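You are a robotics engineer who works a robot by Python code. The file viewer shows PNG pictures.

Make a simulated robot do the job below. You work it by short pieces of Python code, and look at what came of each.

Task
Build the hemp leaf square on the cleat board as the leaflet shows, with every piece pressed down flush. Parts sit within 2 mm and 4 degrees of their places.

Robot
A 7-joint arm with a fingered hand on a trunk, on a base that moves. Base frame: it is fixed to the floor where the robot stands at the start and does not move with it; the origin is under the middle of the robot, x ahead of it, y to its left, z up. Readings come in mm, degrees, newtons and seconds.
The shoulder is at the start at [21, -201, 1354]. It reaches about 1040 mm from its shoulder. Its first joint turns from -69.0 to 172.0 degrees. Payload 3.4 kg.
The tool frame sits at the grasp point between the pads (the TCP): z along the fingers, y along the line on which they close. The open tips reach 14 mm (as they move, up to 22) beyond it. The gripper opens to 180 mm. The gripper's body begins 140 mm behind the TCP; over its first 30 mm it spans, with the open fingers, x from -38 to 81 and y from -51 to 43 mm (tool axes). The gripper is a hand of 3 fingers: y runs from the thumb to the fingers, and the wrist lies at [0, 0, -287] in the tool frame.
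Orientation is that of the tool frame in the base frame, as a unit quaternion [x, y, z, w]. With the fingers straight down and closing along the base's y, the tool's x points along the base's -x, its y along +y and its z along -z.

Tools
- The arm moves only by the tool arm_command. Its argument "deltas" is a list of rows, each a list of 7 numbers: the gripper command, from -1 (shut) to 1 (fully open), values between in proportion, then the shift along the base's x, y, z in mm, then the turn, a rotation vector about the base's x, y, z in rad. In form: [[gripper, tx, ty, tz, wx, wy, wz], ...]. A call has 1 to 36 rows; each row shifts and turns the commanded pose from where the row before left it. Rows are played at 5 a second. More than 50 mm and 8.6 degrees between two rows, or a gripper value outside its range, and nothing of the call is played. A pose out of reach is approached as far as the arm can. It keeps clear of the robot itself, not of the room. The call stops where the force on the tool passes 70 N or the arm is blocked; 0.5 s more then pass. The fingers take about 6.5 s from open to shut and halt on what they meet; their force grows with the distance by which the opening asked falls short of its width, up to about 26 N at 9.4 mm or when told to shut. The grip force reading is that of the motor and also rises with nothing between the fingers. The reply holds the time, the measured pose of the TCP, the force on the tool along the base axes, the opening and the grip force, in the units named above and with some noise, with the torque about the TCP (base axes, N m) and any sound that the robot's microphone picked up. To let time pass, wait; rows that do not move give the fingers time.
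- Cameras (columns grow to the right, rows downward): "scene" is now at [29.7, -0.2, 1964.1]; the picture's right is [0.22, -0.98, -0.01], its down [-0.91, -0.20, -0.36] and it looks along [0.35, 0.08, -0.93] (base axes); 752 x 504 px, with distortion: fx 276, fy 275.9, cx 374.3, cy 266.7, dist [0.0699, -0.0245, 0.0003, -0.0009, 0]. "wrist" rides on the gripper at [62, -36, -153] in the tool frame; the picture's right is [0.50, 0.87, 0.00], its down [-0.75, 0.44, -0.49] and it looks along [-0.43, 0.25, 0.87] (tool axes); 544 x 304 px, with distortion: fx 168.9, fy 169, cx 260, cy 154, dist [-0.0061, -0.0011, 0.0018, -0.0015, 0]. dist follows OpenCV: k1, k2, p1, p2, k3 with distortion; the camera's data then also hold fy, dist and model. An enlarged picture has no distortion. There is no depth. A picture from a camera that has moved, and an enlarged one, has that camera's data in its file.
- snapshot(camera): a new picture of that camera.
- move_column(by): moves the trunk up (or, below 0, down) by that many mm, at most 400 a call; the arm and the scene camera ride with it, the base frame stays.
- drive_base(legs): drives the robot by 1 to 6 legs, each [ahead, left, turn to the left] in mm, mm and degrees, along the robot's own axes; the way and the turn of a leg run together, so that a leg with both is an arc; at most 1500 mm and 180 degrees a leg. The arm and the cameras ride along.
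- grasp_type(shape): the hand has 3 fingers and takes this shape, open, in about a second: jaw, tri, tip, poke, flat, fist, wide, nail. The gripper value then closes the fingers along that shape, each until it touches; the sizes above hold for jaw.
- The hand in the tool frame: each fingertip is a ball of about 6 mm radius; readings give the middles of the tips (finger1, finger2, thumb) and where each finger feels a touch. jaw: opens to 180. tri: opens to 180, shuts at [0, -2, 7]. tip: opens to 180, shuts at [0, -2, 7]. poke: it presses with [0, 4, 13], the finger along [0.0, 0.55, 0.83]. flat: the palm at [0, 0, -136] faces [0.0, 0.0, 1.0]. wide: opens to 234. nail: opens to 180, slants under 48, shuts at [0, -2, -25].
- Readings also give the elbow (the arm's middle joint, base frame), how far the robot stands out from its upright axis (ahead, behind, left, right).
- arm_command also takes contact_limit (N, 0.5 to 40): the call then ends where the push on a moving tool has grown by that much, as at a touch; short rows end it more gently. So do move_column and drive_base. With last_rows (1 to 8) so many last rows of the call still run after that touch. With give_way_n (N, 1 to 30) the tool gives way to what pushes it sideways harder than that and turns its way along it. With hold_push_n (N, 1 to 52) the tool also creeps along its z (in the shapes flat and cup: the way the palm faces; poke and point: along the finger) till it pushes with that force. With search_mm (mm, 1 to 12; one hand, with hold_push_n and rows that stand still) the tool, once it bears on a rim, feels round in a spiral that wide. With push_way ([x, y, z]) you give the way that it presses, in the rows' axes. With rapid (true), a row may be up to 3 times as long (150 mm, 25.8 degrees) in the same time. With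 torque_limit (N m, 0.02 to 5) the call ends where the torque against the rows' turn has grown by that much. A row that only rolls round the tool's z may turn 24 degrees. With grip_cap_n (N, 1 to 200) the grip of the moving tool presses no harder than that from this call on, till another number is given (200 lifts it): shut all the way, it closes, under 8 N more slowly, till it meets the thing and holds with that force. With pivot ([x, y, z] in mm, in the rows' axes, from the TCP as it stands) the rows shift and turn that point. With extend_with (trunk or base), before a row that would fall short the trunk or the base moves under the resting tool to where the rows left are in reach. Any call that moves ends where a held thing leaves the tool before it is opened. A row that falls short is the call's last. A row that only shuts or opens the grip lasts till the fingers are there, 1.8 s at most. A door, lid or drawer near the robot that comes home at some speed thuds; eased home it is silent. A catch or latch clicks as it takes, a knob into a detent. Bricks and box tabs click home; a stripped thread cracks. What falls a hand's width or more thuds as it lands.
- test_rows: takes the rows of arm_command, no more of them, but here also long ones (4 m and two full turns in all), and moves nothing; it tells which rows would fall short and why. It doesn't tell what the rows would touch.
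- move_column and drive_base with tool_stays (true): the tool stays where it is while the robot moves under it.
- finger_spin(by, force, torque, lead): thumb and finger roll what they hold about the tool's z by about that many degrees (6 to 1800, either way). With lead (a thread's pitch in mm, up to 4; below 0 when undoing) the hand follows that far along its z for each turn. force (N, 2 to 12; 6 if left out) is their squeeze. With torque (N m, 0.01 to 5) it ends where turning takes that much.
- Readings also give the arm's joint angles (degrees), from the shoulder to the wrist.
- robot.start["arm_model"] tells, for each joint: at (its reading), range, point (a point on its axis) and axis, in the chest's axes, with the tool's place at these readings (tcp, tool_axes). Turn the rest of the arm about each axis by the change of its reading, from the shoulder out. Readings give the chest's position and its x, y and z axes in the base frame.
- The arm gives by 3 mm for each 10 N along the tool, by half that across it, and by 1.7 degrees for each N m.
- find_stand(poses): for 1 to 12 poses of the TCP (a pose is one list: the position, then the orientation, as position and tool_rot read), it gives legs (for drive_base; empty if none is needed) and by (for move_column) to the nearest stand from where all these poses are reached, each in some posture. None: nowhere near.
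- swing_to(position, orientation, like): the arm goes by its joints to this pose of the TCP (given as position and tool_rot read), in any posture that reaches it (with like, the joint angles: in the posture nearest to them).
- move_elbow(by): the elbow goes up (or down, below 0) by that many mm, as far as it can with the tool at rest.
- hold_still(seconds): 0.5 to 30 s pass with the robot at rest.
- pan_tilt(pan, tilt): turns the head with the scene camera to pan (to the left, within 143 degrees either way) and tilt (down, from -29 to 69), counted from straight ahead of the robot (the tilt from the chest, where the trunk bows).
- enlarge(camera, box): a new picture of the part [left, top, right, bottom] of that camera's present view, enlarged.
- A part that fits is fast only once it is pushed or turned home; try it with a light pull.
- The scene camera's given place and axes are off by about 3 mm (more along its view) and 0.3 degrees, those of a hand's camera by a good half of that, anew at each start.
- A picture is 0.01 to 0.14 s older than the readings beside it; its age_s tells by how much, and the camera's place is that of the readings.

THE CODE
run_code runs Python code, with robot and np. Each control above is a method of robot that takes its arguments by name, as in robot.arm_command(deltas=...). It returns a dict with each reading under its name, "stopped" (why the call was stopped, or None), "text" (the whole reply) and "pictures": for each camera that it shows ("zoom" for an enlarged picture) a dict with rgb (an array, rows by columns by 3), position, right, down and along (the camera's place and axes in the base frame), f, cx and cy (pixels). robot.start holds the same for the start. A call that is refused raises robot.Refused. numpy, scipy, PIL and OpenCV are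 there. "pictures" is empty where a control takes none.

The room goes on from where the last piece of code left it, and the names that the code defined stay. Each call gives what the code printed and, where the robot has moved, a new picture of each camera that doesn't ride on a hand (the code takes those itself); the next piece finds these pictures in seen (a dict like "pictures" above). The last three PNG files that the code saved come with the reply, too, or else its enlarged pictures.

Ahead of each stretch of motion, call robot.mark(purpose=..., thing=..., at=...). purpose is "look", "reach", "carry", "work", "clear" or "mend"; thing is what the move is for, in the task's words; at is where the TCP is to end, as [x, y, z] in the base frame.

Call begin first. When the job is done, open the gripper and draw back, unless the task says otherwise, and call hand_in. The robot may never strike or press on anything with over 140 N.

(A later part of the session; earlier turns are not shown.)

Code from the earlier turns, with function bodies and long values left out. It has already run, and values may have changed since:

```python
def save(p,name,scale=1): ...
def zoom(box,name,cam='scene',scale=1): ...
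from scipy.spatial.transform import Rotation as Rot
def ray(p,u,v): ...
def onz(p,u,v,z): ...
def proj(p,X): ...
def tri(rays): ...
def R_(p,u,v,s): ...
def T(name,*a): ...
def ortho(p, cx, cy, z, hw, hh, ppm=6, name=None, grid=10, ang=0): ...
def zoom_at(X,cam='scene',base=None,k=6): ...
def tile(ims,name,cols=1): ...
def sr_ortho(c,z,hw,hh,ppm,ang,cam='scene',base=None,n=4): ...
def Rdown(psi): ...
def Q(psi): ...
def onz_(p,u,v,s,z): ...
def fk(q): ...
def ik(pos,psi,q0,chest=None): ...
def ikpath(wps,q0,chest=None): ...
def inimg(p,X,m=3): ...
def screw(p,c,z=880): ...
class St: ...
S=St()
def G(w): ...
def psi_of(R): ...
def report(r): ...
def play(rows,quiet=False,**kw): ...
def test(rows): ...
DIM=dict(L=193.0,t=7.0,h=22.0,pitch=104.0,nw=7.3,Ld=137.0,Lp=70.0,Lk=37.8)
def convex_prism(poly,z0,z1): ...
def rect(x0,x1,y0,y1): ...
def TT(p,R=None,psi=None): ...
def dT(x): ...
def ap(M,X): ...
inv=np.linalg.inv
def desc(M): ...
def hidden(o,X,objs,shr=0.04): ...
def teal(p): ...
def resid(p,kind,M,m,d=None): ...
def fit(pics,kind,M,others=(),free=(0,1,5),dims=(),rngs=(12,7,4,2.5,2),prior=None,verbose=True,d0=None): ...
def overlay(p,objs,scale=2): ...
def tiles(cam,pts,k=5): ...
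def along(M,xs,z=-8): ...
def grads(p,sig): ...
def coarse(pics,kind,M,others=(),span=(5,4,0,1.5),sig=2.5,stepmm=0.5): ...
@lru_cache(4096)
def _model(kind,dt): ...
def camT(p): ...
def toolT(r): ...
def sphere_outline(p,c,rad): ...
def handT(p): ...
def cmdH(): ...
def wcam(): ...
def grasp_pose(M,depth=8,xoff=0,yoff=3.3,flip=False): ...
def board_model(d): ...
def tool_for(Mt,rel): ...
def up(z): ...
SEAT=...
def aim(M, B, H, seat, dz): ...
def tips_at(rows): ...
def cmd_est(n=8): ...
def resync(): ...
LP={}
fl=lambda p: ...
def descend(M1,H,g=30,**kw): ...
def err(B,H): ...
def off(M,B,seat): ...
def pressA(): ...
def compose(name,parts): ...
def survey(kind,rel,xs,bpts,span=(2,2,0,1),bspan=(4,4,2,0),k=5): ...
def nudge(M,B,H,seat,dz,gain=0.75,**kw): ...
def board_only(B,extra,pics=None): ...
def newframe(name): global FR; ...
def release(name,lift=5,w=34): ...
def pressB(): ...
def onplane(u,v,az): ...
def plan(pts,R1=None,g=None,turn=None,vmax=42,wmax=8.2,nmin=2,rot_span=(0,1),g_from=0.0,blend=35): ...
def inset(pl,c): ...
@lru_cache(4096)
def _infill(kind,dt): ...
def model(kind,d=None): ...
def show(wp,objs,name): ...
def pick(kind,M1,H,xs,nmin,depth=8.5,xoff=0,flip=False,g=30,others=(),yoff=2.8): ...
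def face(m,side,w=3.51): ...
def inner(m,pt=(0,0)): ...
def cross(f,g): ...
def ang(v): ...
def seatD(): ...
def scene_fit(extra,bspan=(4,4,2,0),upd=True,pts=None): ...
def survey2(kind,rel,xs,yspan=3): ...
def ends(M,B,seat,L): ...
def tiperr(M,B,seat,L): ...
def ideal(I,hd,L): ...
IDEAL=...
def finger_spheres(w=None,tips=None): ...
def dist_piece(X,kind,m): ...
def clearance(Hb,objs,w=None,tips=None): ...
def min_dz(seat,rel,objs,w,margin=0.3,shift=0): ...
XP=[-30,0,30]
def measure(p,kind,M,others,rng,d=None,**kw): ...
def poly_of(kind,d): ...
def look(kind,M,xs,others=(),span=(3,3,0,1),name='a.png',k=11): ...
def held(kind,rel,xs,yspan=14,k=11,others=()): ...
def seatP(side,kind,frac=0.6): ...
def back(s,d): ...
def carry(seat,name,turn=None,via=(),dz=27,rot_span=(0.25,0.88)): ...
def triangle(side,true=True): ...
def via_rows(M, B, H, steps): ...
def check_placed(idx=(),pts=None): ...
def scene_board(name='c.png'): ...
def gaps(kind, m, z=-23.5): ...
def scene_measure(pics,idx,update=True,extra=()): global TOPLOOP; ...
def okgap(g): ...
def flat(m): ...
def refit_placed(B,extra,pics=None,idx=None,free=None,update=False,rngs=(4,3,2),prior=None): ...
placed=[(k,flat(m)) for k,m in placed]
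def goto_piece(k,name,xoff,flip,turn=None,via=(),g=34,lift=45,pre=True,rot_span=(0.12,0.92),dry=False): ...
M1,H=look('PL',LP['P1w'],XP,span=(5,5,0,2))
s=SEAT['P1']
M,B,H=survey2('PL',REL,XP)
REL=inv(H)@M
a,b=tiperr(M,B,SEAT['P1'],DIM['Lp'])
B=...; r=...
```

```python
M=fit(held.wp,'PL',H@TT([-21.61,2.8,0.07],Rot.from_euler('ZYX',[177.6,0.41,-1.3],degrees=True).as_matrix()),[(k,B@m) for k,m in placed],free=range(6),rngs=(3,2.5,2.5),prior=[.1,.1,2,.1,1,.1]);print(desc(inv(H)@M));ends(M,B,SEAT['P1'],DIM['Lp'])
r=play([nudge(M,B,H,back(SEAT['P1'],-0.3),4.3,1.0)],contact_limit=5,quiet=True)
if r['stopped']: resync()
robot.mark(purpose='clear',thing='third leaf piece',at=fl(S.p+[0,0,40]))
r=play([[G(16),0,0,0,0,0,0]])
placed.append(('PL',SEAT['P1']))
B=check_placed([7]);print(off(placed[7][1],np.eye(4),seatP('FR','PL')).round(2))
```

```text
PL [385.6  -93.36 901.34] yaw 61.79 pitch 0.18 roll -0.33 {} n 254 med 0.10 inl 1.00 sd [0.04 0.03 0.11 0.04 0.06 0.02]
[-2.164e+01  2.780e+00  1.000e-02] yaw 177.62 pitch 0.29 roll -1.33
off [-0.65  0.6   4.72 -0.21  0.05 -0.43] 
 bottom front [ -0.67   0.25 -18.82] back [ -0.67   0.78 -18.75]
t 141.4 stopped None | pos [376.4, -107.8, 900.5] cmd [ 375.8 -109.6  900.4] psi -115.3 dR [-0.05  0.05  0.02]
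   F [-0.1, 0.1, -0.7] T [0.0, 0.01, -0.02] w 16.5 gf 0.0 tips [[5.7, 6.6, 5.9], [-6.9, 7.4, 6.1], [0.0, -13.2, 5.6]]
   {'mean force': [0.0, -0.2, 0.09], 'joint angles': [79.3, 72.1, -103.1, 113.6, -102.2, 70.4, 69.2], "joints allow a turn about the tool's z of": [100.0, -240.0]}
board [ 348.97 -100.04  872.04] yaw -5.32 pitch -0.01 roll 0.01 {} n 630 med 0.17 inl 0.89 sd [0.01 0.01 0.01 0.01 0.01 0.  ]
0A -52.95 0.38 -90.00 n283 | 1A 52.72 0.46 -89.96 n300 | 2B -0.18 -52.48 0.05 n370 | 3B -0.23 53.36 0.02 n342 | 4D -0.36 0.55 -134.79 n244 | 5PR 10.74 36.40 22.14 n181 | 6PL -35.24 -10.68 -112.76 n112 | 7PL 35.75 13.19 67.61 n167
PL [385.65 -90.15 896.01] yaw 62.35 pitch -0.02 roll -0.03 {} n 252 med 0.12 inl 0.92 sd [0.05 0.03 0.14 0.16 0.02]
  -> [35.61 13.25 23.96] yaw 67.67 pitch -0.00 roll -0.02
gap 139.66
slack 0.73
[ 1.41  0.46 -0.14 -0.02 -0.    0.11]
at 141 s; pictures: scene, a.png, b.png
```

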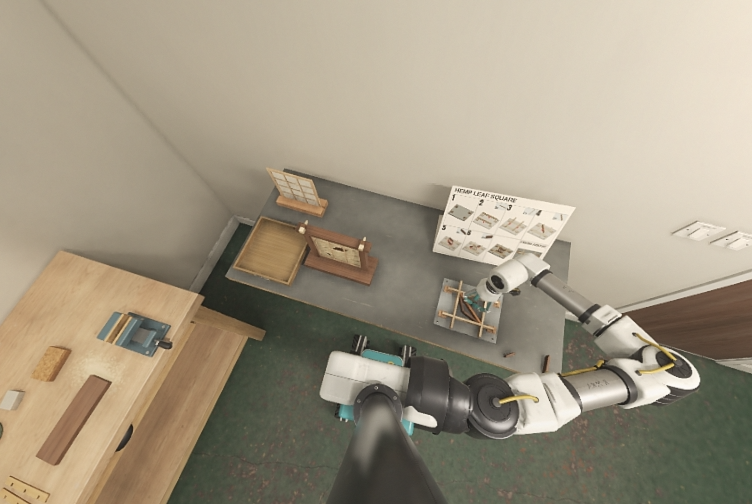

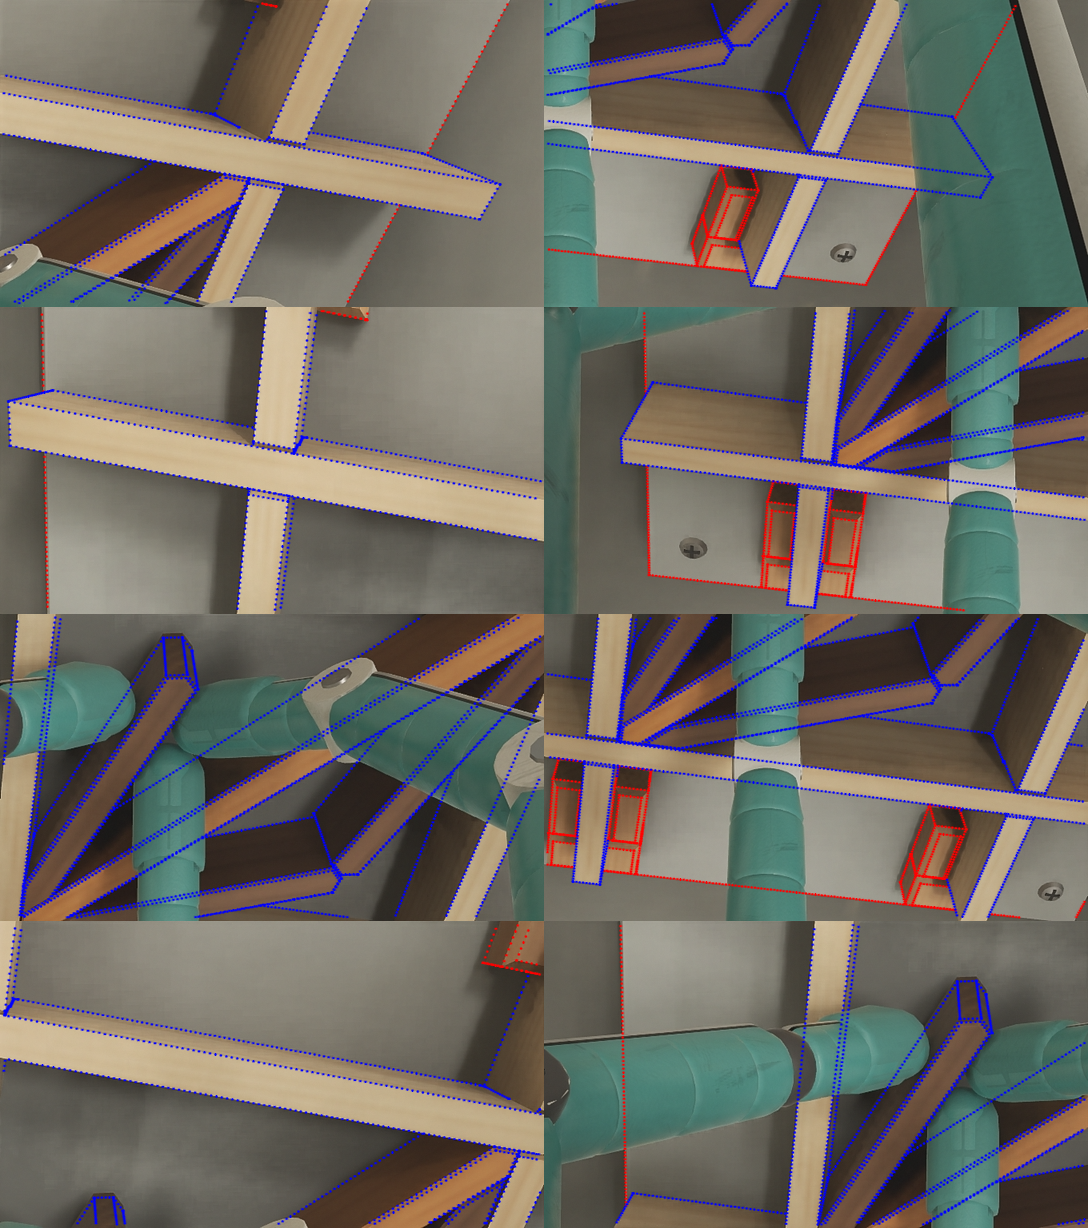

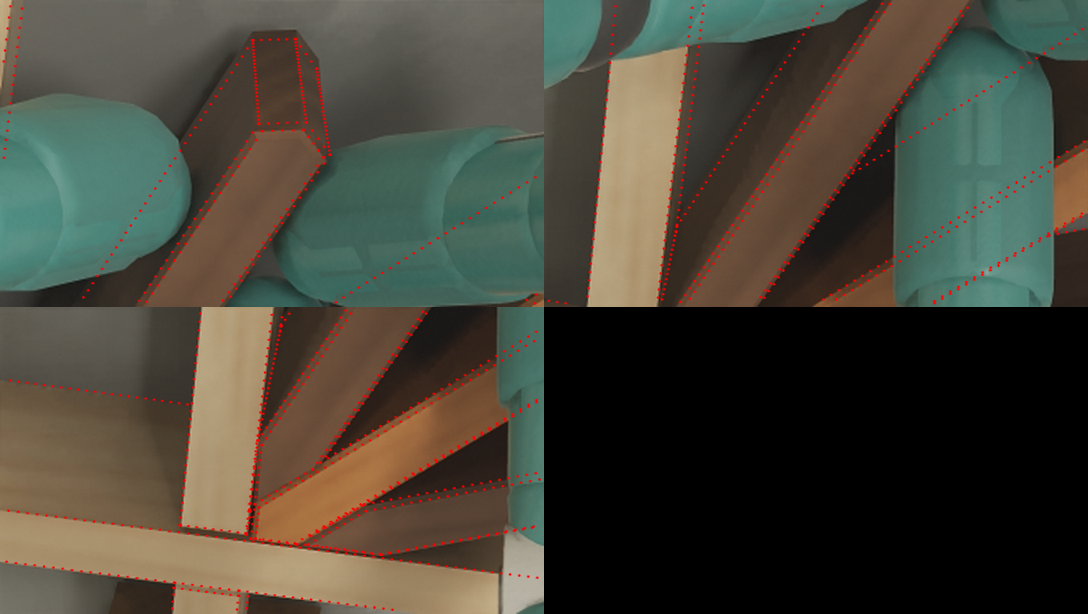

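```python
def fit6(i,B,k=11,pitches=(-3,0,1.5,3),name='b.png'):
    kk,m=placed[i];L=DIM[{'D':'Ld','P':'Lp','K':'Lk'}[kk[0]]]
    wp=tiles('wrist',along(B@m,np.linspace(-L/2+5,L/2-5,3 if kk!='D' else 5),-3),k);oth=[(a,B@mm) for j,(a,mm) in enumerate(placed) if j!=i];best=None
    for pt in pitches:
        Mx=B@flat(m)@dT(np.array([0,0,abs(np.radians(pt))*L/2,0,pt,0.]))
        Mx=coarse(wp,kk,Mx,oth,span=(2,1.5,0,1),sig=2.5,stepmm=0.25)
        Mx=fit(wp,kk,Mx,oth,free=range(6),rngs=(5,4,3,2.5),prior=[.1,.1,.5,.2,.3,.1],verbose=False)
        sc=sum((q[:,6]**2*(abs(resid(p,kk,Mx,q)/q[:,6])<0.6)).sum() for p,q in fit.ms);print(pt,round(sc),desc(inv(B)@Mx))
        if best is None or sc>best[0]:best=(sc,Mx)
    show(wp,[(kk,best[1])],name);return inv(B)@best[1]
m=fit6(7,B);ends(m,np.eye(4),SEAT['P1'],DIM['Lp'])
```

```text
-3 33 [35.28 11.78 24.96] yaw 67.32 pitch -1.39 roll -1.23
0 35 [35.91 12.09 26.8 ] yaw 67.67 pitch 0.37 roll -1.04
1.5 53 [35.92 12.3  26.57] yaw 68.46 pitch 3.60 roll -0.97
3 54 [35.92 12.3  26.56] yaw 68.46 pitch 3.60 roll -0.97
off [ 0.72 -0.24  2.46 -0.97  3.6   0.91] 
 bottom front [ -0.82  -0.09 -23.23] back [ -0.67  -1.23 -18.76]
at 141 s; pictures: b.png
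```

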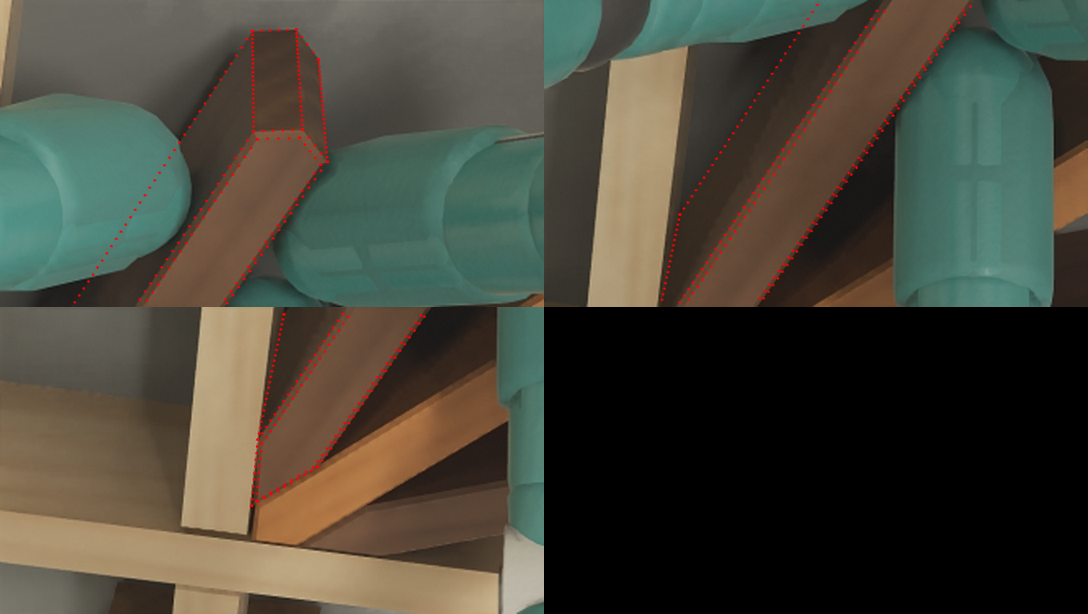

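```python
r=play([[S.g,0,0,2,0,0,0],[G(20),0,0,5,0,0,0],[G(20),0,0,7,0,0,0],[G(20),0,0,4,0,0,0]])
placed[7]=('PL',flat(m)@TT([-1,0,0]))
B=scene_fit([]);m=fit6(7,B);ends(m,np.eye(4),SEAT['P1'],DIM['Lp'])
```

```text
t 142.9 stopped None | pos [376.4, -108.9, 917.6] cmd [ 375.8 -109.6  918.4] psi -115.3 dR [-0.05  0.05  0.02]
   F [-0.9, 0.0, -0.6] T [0.02, -0.01, 0.0] w 19.4 gf 0.2 tips [[13.6, 8.8, 6.6], [-13.4, 8.0, 6.9], [0.0, -16.3, 7.4]]
   {'joint angles': [80.6, 73.1, -102.0, 114.7, -101.1, 72.4, 68.9], "joints allow a turn about the tool's z of": [100.0, -240.0]}
board [ 349.51 -101.5   872.63] yaw -5.33 pitch -0.10 roll -0.13 {} n 580 med 0.19 inl 0.93 sd [0.01 0.01 0.02 0.01 0.02 0.01]
0A -53.01 0.38 -90.03 n259 | 1A 52.70 0.44 -89.99 n299 | 2B -0.23 -52.49 0.03 n360 | 3B -0.26 53.35 -0.01 n264 | 4D -0.35 0.43 -134.95 n245 | 5PR 10.82 36.39 22.20 n152 | 6PL -35.43 -10.86 -112.91 n103 | 7PL 35.73 10.63 68.64 n148
-3 40 [35.69  9.88 25.57] yaw 68.20 pitch -2.57 roll 0.24
0 44 [35.9   9.97 26.31] yaw 68.64 pitch -0.37 roll 0.31
1.5 44 [35.9   9.97 26.3 ] yaw 68.64 pitch -0.37 roll 0.31
3 44 [35.9   9.97 26.31] yaw 68.64 pitch -0.37 roll 0.31
off [-1.44 -1.11  2.21  0.31 -0.37  1.1 ] 
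 bottom front [ -1.3   -0.3  -21.06] back [ -1.28  -1.66 -21.52]
at 143 s; pictures: scene, b.png
```

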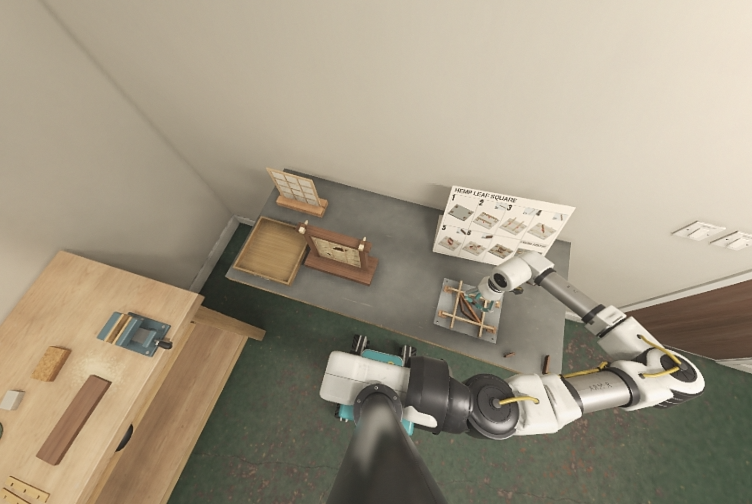

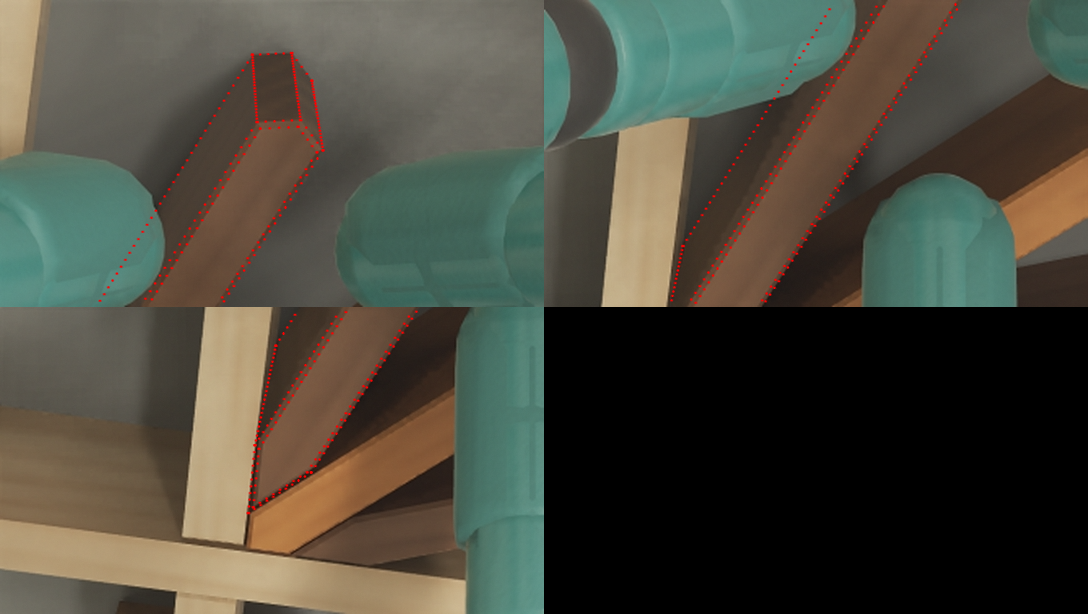

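```python
wp=tiles('wrist',along(B@m,XP,-3),14);oth=[(a,B@mm) for a,mm in placed[:7]]
Mx=B@flat(m)@TT([0.8,0.5,0])
Mx=fit(wp,'PL',coarse(wp,'PL',Mx,oth,span=(0.8,0.6,0,0),sig=2,stepmm=0.1),oth,free=(0,1,5),rngs=(4,3))
Mx=fit(wp,'PL',Mx,oth,free=range(6),rngs=(3,2.5,2.5));m=inv(B)@Mx;ends(m,np.eye(4),seatP('FR','PL'),DIM['Lp']);placed[7]=('PL',flat(m))
show([wp[0],wp[-1]],[('PL',Mx)],'b.png')
print(gaps('PR',seatP('FR','PR')))
for xo in (-16,-18,-20):
    rel=TT([0,2.7,-0.8])@TT([-xo,0,0])
    for dz in (5,7): print(xo,dz,[clearance(up(dz)@IDEAL['P4']@inv(rel),placed,w).round(1) for w in (None,15)])
rows=goto_piece('P4','fourth leaf piece',-19,False,pre=False,dry=True)
```

```text
PL [385.93 -94.11 896.77] yaw 63.30 pitch 0.08 roll -0.14 {} n 322 med 0.04 inl 1.00 sd [0.01 0.01 0.01]
PL [385.95 -94.2  897.02] yaw 63.30 pitch -0.01 roll 0.01 {} n 327 med 0.03 inl 1.00 sd [0.03 0.02 0.09 0.05 0.05 0.02]
gap 139.68
slack 0.72
off [-1.   -0.6   0.25  0.16 -0.09  1.11] 
 bottom front [ -0.97   0.15 -23.2 ] back [ -0.95  -1.22 -23.31]
gap 139.68
slack 0.67
{'2B': 0.1, '4D': 0.22, '7PL': 0.27}
-16 5 [array([3.3, 6.8, 3.8]), array([-1.8,  2.3, -0.3])]
-16 7 [array([4.6, 7.8, 5. ]), array([-0.6,  3. ,  1. ])]
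-18 5 [array([4. , 5.4, 4.4]), array([-1.2,  1. ,  0.3])]
-18 7 [array([5.2, 6.3, 5.6]), array([0. , 1.6, 1.6])]
-20 5 [array([4.6, 3.9, 5. ]), array([-0.6, -0.4,  0.9])]
-20 7 [array([5.8, 4.8, 6.2]), array([0.6, 0.3, 2.2])]
21 every row is in reach
fingertips at the last pose, as now bent (base frame): [[202.0, -399.0, 903.0], [175.0, -393.0, 903.0], [192.0, -372.0, 903.0]]
at 143 s; pictures: scene, b.png
```

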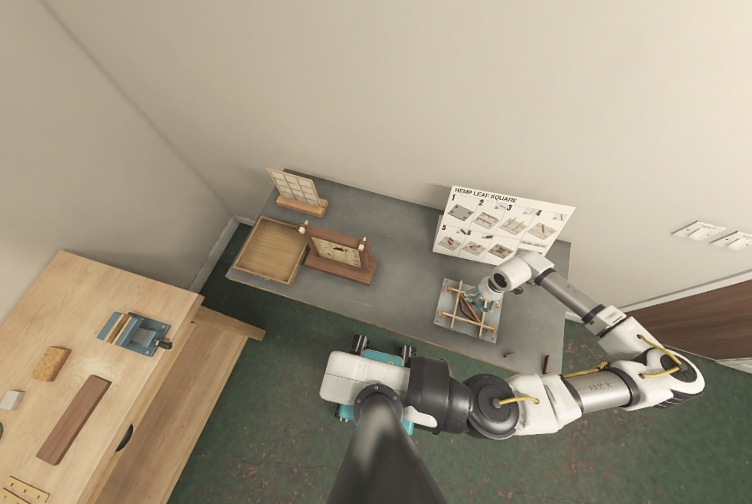

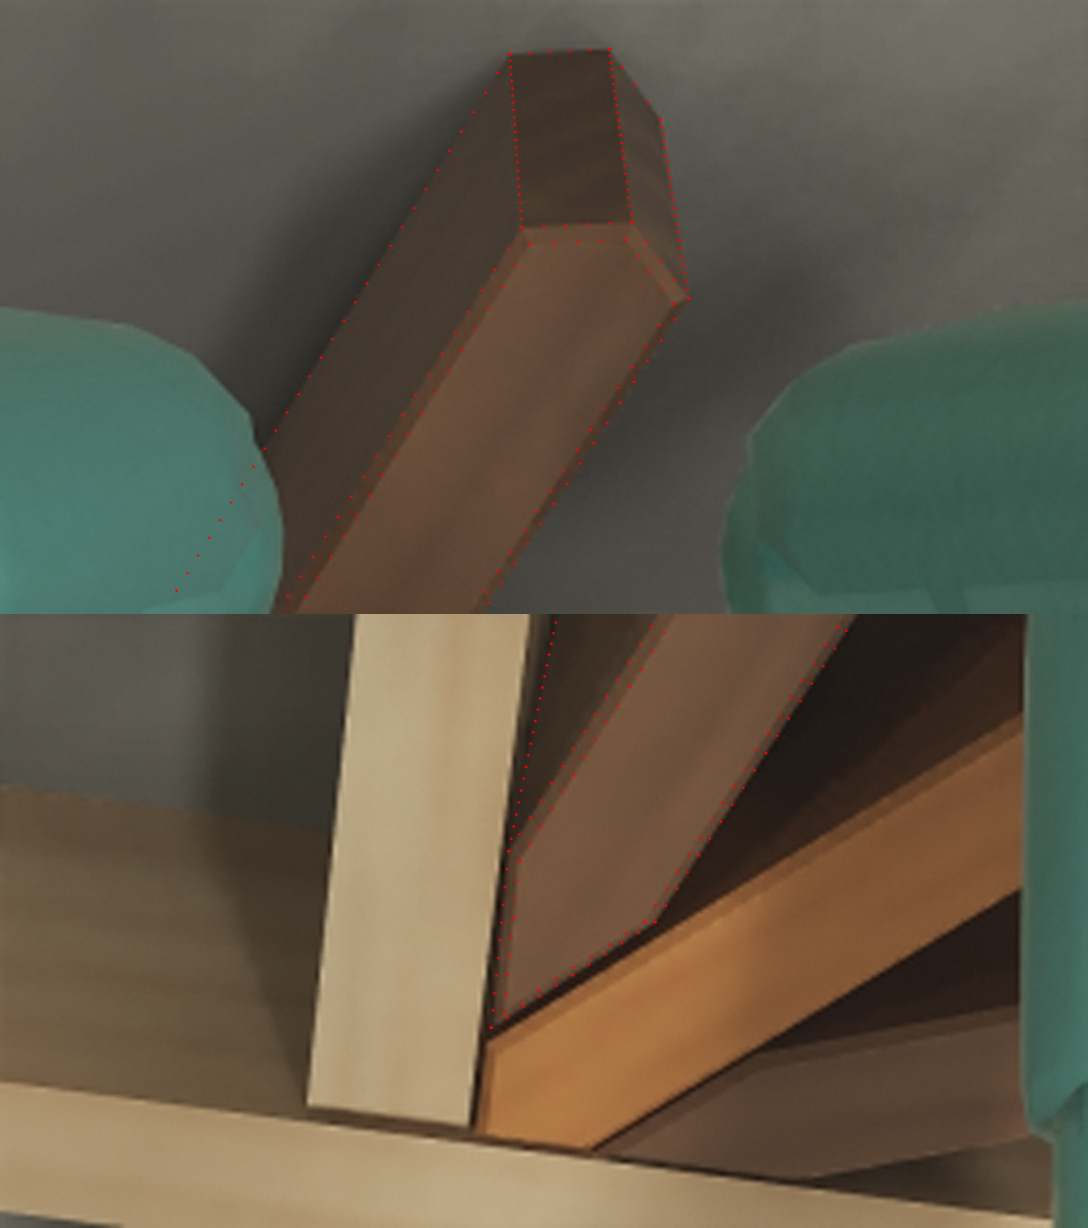

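```python
r=goto_piece('P4','fourth leaf piece',-19,False,pre=False,rot_span=(0.05,0.92))
M1,H=look('PR',LP['P4w'],XP,span=(5,5,0,2));fit(look.wp,'PR',M1,dims=('bl','br'),rngs=(3,3))
z=scene_board()
```

```text
t 147.2 stopped None | pos [188.7, -388.9, 908.7] cmd [ 189.  -387.7  909.2] psi -9.5 dR [ 0.23 -0.02  0.26]
   F [0.1, 0.7, 0.0] T [0.0, 0.02, 0.02] w 33.7 gf 0.1 tips [[19.6, 11.6, 7.4], [-20.1, 10.9, 6.5], [0.2, -23.0, 6.5]]
   {'joint angles': [77.9, 116.6, -107.6, 106.9, -93.3, 61.0, -90.0], "joints allow a turn about the tool's z of": [260.0, -80.0]}
PR [ 207.18 -389.66  884.27] yaw -9.84 pitch 0.00 roll 0.00 {} n 329 med 0.03 inl 1.00 sd [0.02 0.01 0.08 0.02]
rel [ 18.05   2.48 -24.52] yaw -0.13 pitch -0.02 roll -0.23 hand z 908.8
PR [ 207.18 -389.66  884.27] yaw -9.84 pitch 0.00 roll 0.00 {'bl': np.float64(-0.01), 'br': np.float64(0.03)} n 328 med 0.03 inl 1.00 sd [0.02 0.01 0.02 0.05 0.08]
at 147 s; pictures: scene, a.png, c.png
```

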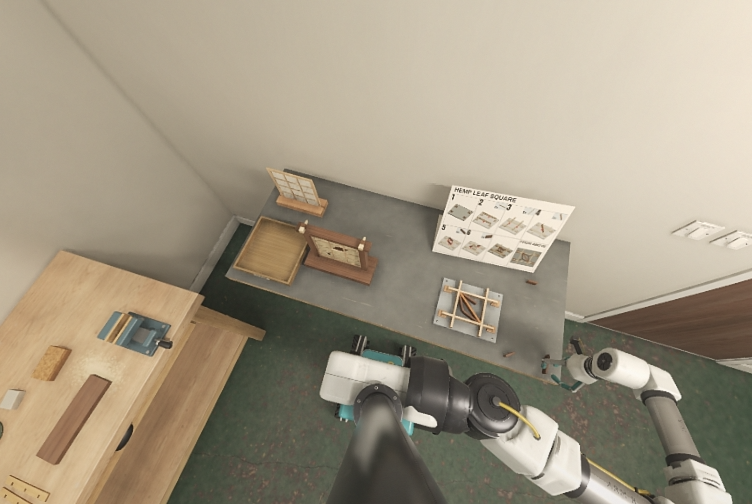

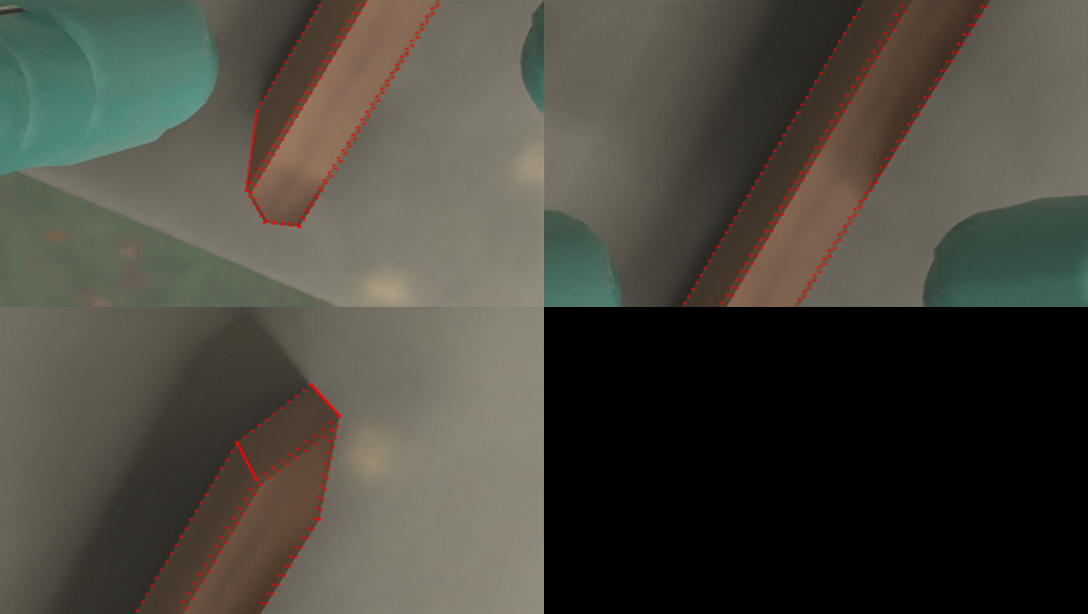

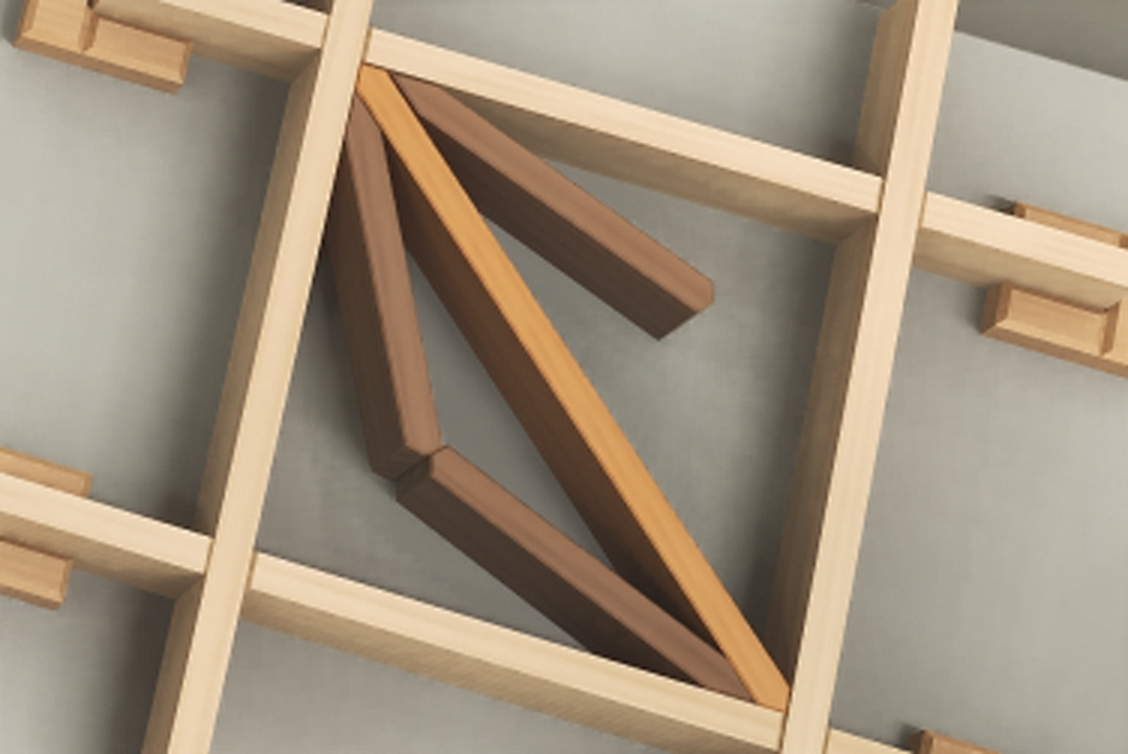

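```python
REL=pick('PR',M1,H,XP,150,depth=5.0,xoff=-19,flip=False,g=28)
assert abs(psi_of(REL))<12 and S.r['width']>5 and abs(REL[2,3])<3
SEAT['P4']=seatP('FR','PR');BIAS=np.array([1.5,0.9,-1.3])
r=carry(SEAT['P4'],'fourth leaf piece',turn=-153,rot_span=(0.2,0.95))
M,B,H=survey2('PR',REL,XP);SEAT['P4']=seatP('FR','PR');ends(M,B,SEAT['P4'],DIM['Lp']);REL=inv(H)@M
print('now',gaps('PR',inv(B)@M),'seat',gaps('PR',SEAT['P4']))
```

```text
PR [ 206.51 -389.9   883.77] yaw -9.74 pitch 0.00 roll 0.00 {} n 344 med 0.06 inl 1.00 sd [0.02 0.01 0.07 0.02]
rel [18.84  2.44 -2.97] yaw -0.02 pitch -0.02 roll -0.13 hand z 886.7
t 150.5 stopped None | pos [189.2, -387.8, 885.9] cmd [ 188.1 -387.7  887.2] psi -9.5 dR [ 0.23 -0.02  0.39]
   F [0.7, 0.2, -0.4] T [0.02, 0.03, 0.0] w 6.0 gf 26.0 tips [[2.7, 5.1, 7.2], [-3.4, 5.3, 6.1], [-0.5, -8.9, 5.6]]
   {'mean force': [0.02, 0.08, 0.11], 'touch': [None, None, [0.1, -5.0, 5.3]], 'joint angles': [79.4, 114.8, -111.9, 105.2, -94.3, 58.1, -89.5], "joints allow a turn about the tool's z of": [260.0, -80.0]}
PR [ 208.83 -391.37  885.79] yaw -9.62 pitch 0.70 roll 1.42 {} n 238 med 0.04 inl 1.00 sd [0.03 0.02 0.08 0.04 0.13 0.03]
held [18.75  1.68 -1.61] yaw 0.06 pitch 0.73 roll 1.28 score 51
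gap 139.68
slack 0.67
t 157.9 stopped None | pos [352.9, -127.7, 925.3] cmd [ 353.3 -126.8  924.2] psi -162.4 dR [0.22 0.04 0.39]
   F [-0.3, 0.2, -0.1] T [-0.02, 0.0, -0.03] w 6.0 gf 26.1 tips [[2.7, 5.1, 7.2], [-3.4, 5.3, 6.1], [-0.5, -8.9, 5.6]]
   {'touch': [None, None, [0.6, -6.0, 5.7]], 'joint angles': [80.8, 78.1, -102.3, 117.4, -100.6, 72.1, 113.4], "joints allow a turn about the tool's z of": [60.0, -280.0]}
PR [ 334.72 -135.34  923.04] yaw -162.38 pitch -0.16 roll 0.11 {} n 236 med 0.06 inl 0.97 sd [0.02 0.03 0.12 0.05 0.13 0.04]
held [18.75  1.68 -1.55] yaw 0.11 pitch 0.60 roll 1.58 score 42
board [ 349.63 -100.97  872.24] yaw -5.35 pitch 0.13 roll -0.16 {} n 525 med 0.19 inl 0.90 sd [0.01 0.01 0.02 0.01 0.02 0.01]
0A -52.98 0.41 -90.03 n238 | 1A 52.74 0.45 -89.99 n266 | 2B -0.17 -52.47 0.02 n345 | 3B -0.20 53.33 0.06 n300 | 4D -0.32 0.47 -134.93 n47 | 5PR 11.87 36.85 22.29 n172 | 6PL -35.38 -10.76 -112.93 n125 | 7PL 35.66 10.60 68.63 n0
actual-cmd [-1.88 -1.23  0.85] [ 0.32 -0.04  0.38]
gap 139.7
slack 0.68
off [4.700e-01 3.500e-01 2.656e+01 1.000e-02 2.000e-02 4.400e-01] 
 bottom front [0.47 0.62 3.05] back [0.47 0.08 3.07]
now {'2B': -0.65, '4D': 0.54, '7PL': 0.72} seat {'2B': 0.1, '4D': 0.21, '7PL': 0.24}
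at 158 s; pictures: scene, b.png, a.png
```

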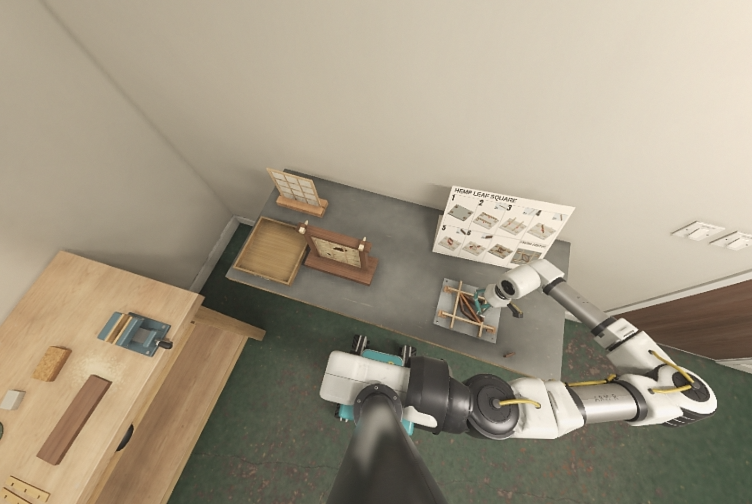

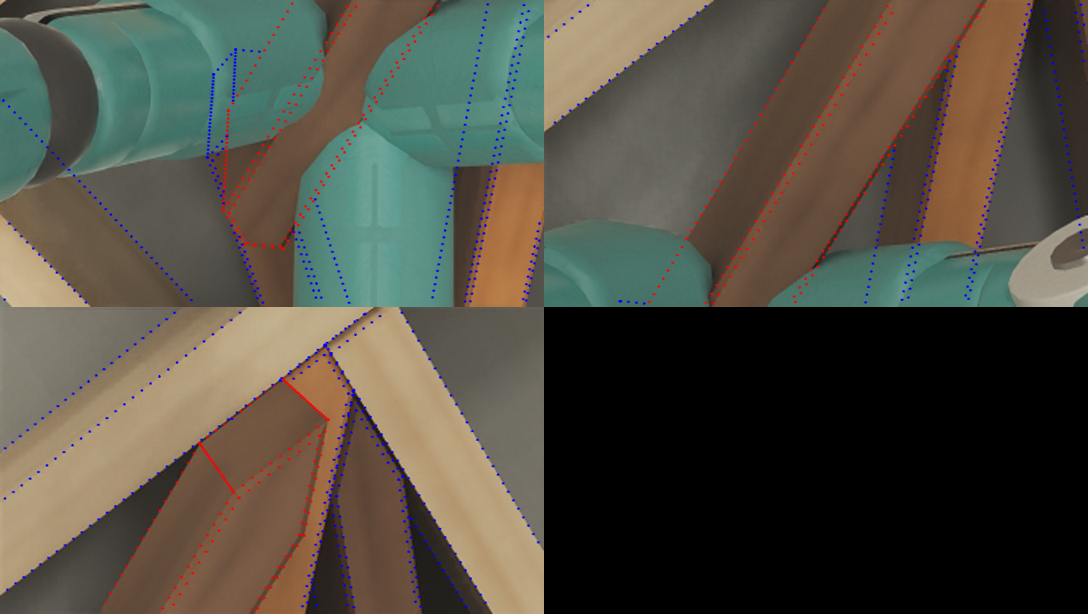

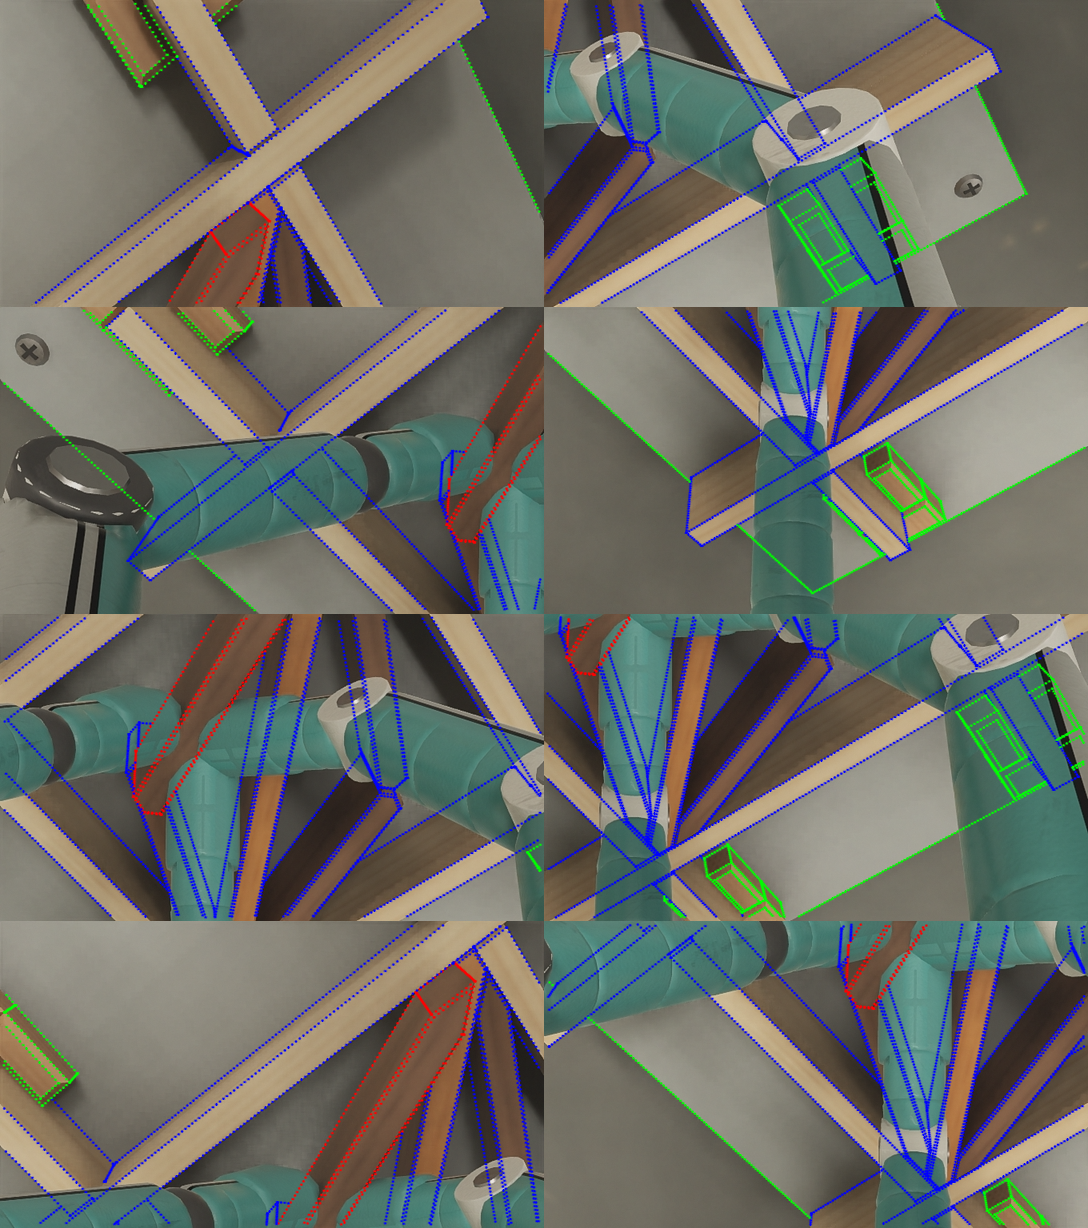

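```python
ent=SEAT['P4']@TT([-0.15,-0.2,0])
r=play([nudge(M,B,H,ent,24.2,0.85)],quiet=True)
M,B,H=survey2('PR',REL,XP);ends(M,B,SEAT['P4'],DIM['Lp']);REL=inv(H)@M;g=gaps('PR',inv(B)@M);print(g)
def lowerP4():
    global M,B,H,REL,r
    robot.mark(purpose='work',thing='lower fourth leaf piece into its place',at=fl(S.p-[0,0,20]))
    r=play([nudge(M,B,H,ent,22,0.6),[-1,0,0,-3,0,0,0]]+[[-1,0,0,-4,0,0,0]]*3+[[-1,0,0,-2,0,0,0]],contact_limit=5)
    if r['stopped']: resync()
    M,B,H=survey2('PR',REL,XP);SEAT['P4']=seatP('FR','PR');ends(M,B,SEAT['P4'],DIM['Lp']);REL=inv(H)@M;print(gaps('PR',inv(B)@M))
if okgap(g): lowerP4()
```

```text
PR [ 334.84 -133.67  921.89] yaw -162.80 pitch -0.18 roll 0.36 {} n 240 med 0.04 inl 0.99 sd [0.02 0.03 0.12 0.05 0.12 0.03]
held [18.75  1.7  -1.53] yaw 0.09 pitch 0.69 roll 1.54 score 45
board [349.36 -99.84 873.31] yaw -5.28 pitch 0.17 roll -0.06 {} n 534 med 0.19 inl 0.92 sd [0.01 0.01 0.02 0.01 0.02 0.01]
0A -52.98 0.40 -90.03 n243 | 1A 52.74 0.46 -89.99 n266 | 2B -0.16 -52.47 0.02 n346 | 3B -0.20 53.32 0.06 n294 | 4D -0.32 0.46 -134.94 n53 | 5PR 11.82 36.82 22.29 n178 | 6PL -35.38 -10.80 -112.99 n113 | 7PL 35.66 10.60 68.63 n0
actual-cmd [-1.9  -1.18  1.02] [-0.1  -0.08  0.29]
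off [-0.03 -0.18 24.41  0.37  0.   -0.05] 
 bottom front [-0.03 -0.05  0.91] back [-0.03  0.01  0.92]
{'2B': 0.16, '4D': 0.17, '7PL': 0.2}
t 160.2 stopped None | pos [354.4, -126.3, 901.2] cmd [ 353.7 -126.2  902.4] psi -162.9 dR [0.08 0.2  0.27]
   F [0.0, -0.2, 0.4] T [0.01, 0.04, 0.0] w 6.0 gf 26.0 tips [[2.7, 5.1, 7.2], [-3.4, 5.3, 6.1], [-0.5, -8.9, 5.6]]
   {'touch': [None, None, [0.1, -5.1, 5.6]], 'joint angles': [78.4, 76.8, -103.1, 115.7, -102.1, 69.5, 114.1], "joints allow a turn about the tool's z of": [60.0, -280.0]}
PR [ 335.57 -133.92  901.08] yaw -162.81 pitch -0.29 roll -0.19 {} n 218 med 0.05 inl 0.99 sd [0.03 0.05 0.18 0.06 0.26 0.06]
held [18.74  1.71 -1.34] yaw 0.17 pitch 0.51 roll 1.52 score 43
board [ 350.34 -100.41  872.48] yaw -5.34 pitch 0.11 roll -0.05 {} n 526 med 0.17 inl 0.91 sd [0.01 0.01 0.02 0.01 0.02 0.01]
0A -53.01 0.39 -90.04 n203 | 1A 52.74 0.43 -89.98 n245 | 2B -0.18 -52.48 0.02 n282 | 3B -0.19 53.31 0.04 n294 | 4D -0.77 0.20 -135.07 n189 | 5PR 11.57 36.71 22.28 n190 | 6PL -35.48 -10.67 -113.10 n118 | 7PL 36.24 10.90 68.58 n35
actual-cmd [-2.09 -0.9   0.28] [0.2  0.01 0.23]
gap 139.69
slack 0.70
off [-0.03 -0.52  4.44 -0.19 -0.17  0.01] 
 bottom front [  0.04  -0.59 -18.95] back [  0.04  -0.61 -19.16]
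{'2B': 0.64, '4D': -0.08, '7PL': 0.06}
at 160 s; pictures: scene, b.png, a.png
```

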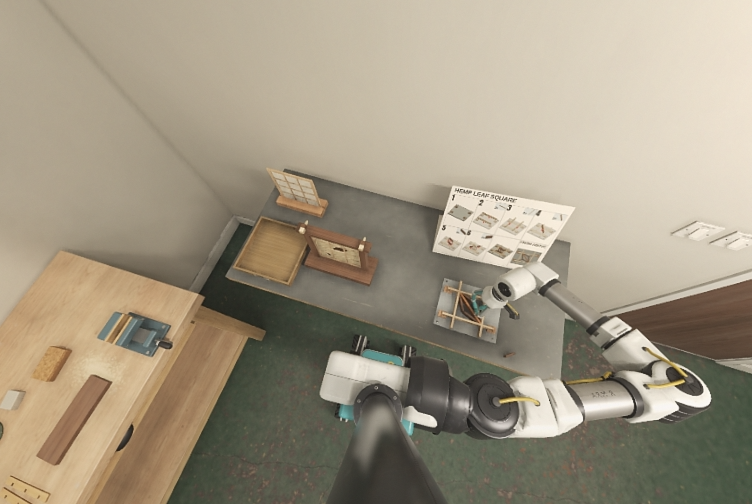

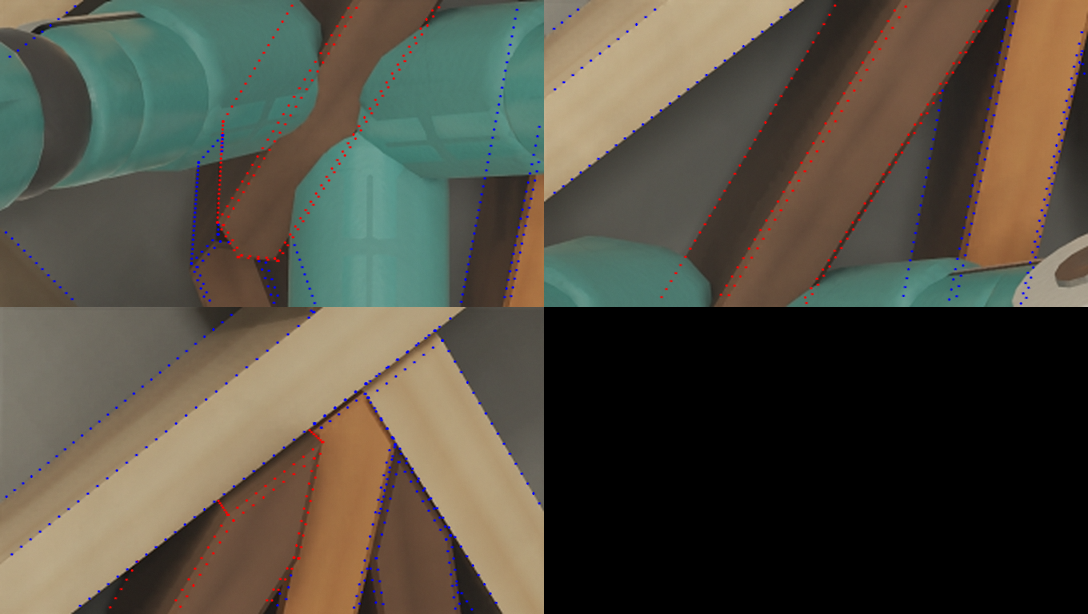

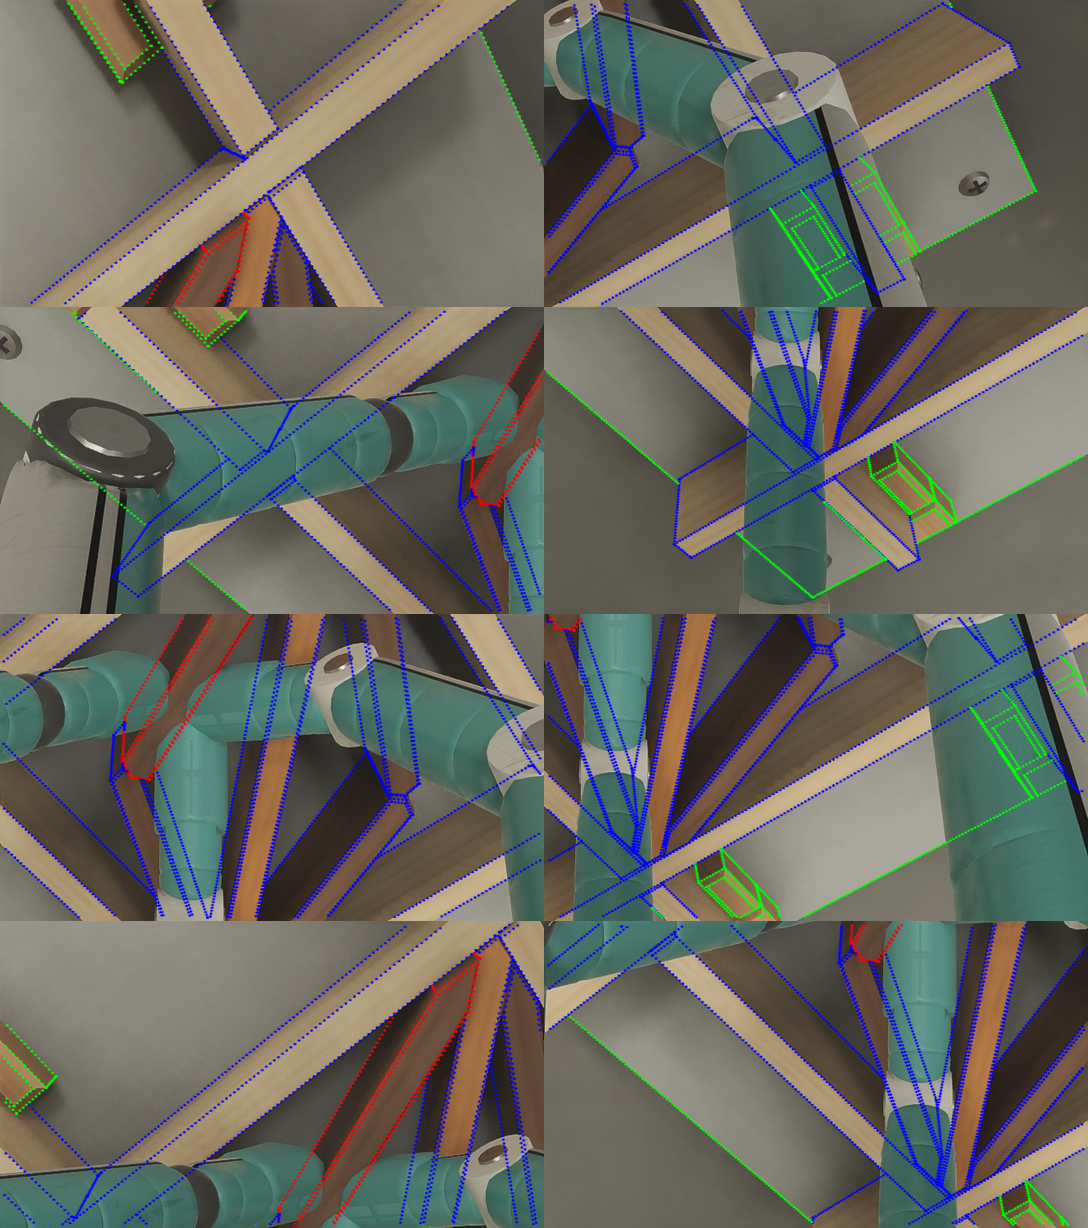

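```python
print([clearance(inv(B)@H,placed,w).round(1) for w in (None,14,16)])
robot.mark(purpose='clear',thing='fourth leaf piece',at=fl(S.p+[0,0,40]))
r=play([[G(16.5),0,0,0,0,0,0]])
placed.append(('PR',flat(inv(B)@M)))
B=scene_fit([]);m=fit6(8,B);ends(m,np.eye(4),SEAT['P4'],DIM['Lp'])
for k,flip,turn in (('K1',True,-76),('K1',False,104),('K2',False,67)): rows=goto_piece(k,'key',-2,flip,turn=turn,dry=True)
```

```text
[array([4.6, 4.7, 4.1]), array([-0.3,  0.5,  0.3]), array([-0.9,  0.3, -0.5])]
t 161.7 stopped None | pos [354.3, -126.4, 901.4] cmd [ 353.7 -126.2  902.4] psi -162.9 dR [0.08 0.2  0.27]
   F [-0.2, -0.6, 0.4] T [0.02, 0.01, 0.0] w 13.9 gf 0.0 tips [[6.5, 7.1, 7.0], [-6.4, 7.1, 6.1], [0.2, -12.4, 5.7]]
   {'mean force': [0.34, -0.13, 0.0], 'touch': [[13.7, 13.3, 6.3], None, None], 'joint angles': [78.5, 76.9, -103.1, 115.7, -102.1, 69.5, 114.1], "joints allow a turn about the tool's z of": [60.0, -280.0]}
board [ 350.4  -100.4   872.51] yaw -5.34 pitch 0.11 roll -0.04 {} n 513 med 0.18 inl 0.91 sd [0.01 0.01 0.02 0.01 0.02 0.01]
0A -53.28 0.42 -90.00 n186 | 1A 52.69 0.44 -90.00 n247 | 2B -0.22 -52.46 0.01 n279 | 3B -0.25 53.37 0.02 n304 | 4D -1.11 0.31 -135.05 n217 | 5PR 11.47 36.71 22.30 n180 | 6PL -35.76 -10.55 -113.18 n137 | 7PL 36.21 11.02 69.02 n44 | 8PR -11.88 -35.28 -157.59 n124
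-3 47 [-10.82 -34.82  24.22] yaw -157.73 pitch 0.38 roll -0.06
0 47 [-10.82 -34.81  24.18] yaw -157.74 pitch 0.43 roll -0.06
1.5 47 [-10.82 -34.81  24.17] yaw -157.75 pitch 0.46 roll -0.06
3 40 [-11.83 -35.43  24.97] yaw -158.45 pitch 3.43 roll -0.19
off [-0.77 -0.17  0.08 -0.06  0.43 -0.27] 
 bottom front [ -0.95  -0.36 -23.69] back [ -0.95  -0.03 -23.15]
18 every row is in reach
fingertips at the last pose, as now bent (base frame): [[216.0, -247.0, 902.0], [223.0, -259.0, 903.0], [203.0, -263.0, 903.0]]
23 every row is in reach
fingertips at the last pose, as now bent (base frame): [[206.0, -269.0, 902.0], [199.0, -257.0, 903.0], [219.0, -253.0, 903.0]]
16 every row is in reach
fingertips at the last pose, as now bent (base frame): [[505.0, -341.0, 902.0], [506.0, -327.0, 903.0], [524.0, -336.0, 903.0]]
at 162 s; pictures: scene, b.png
```

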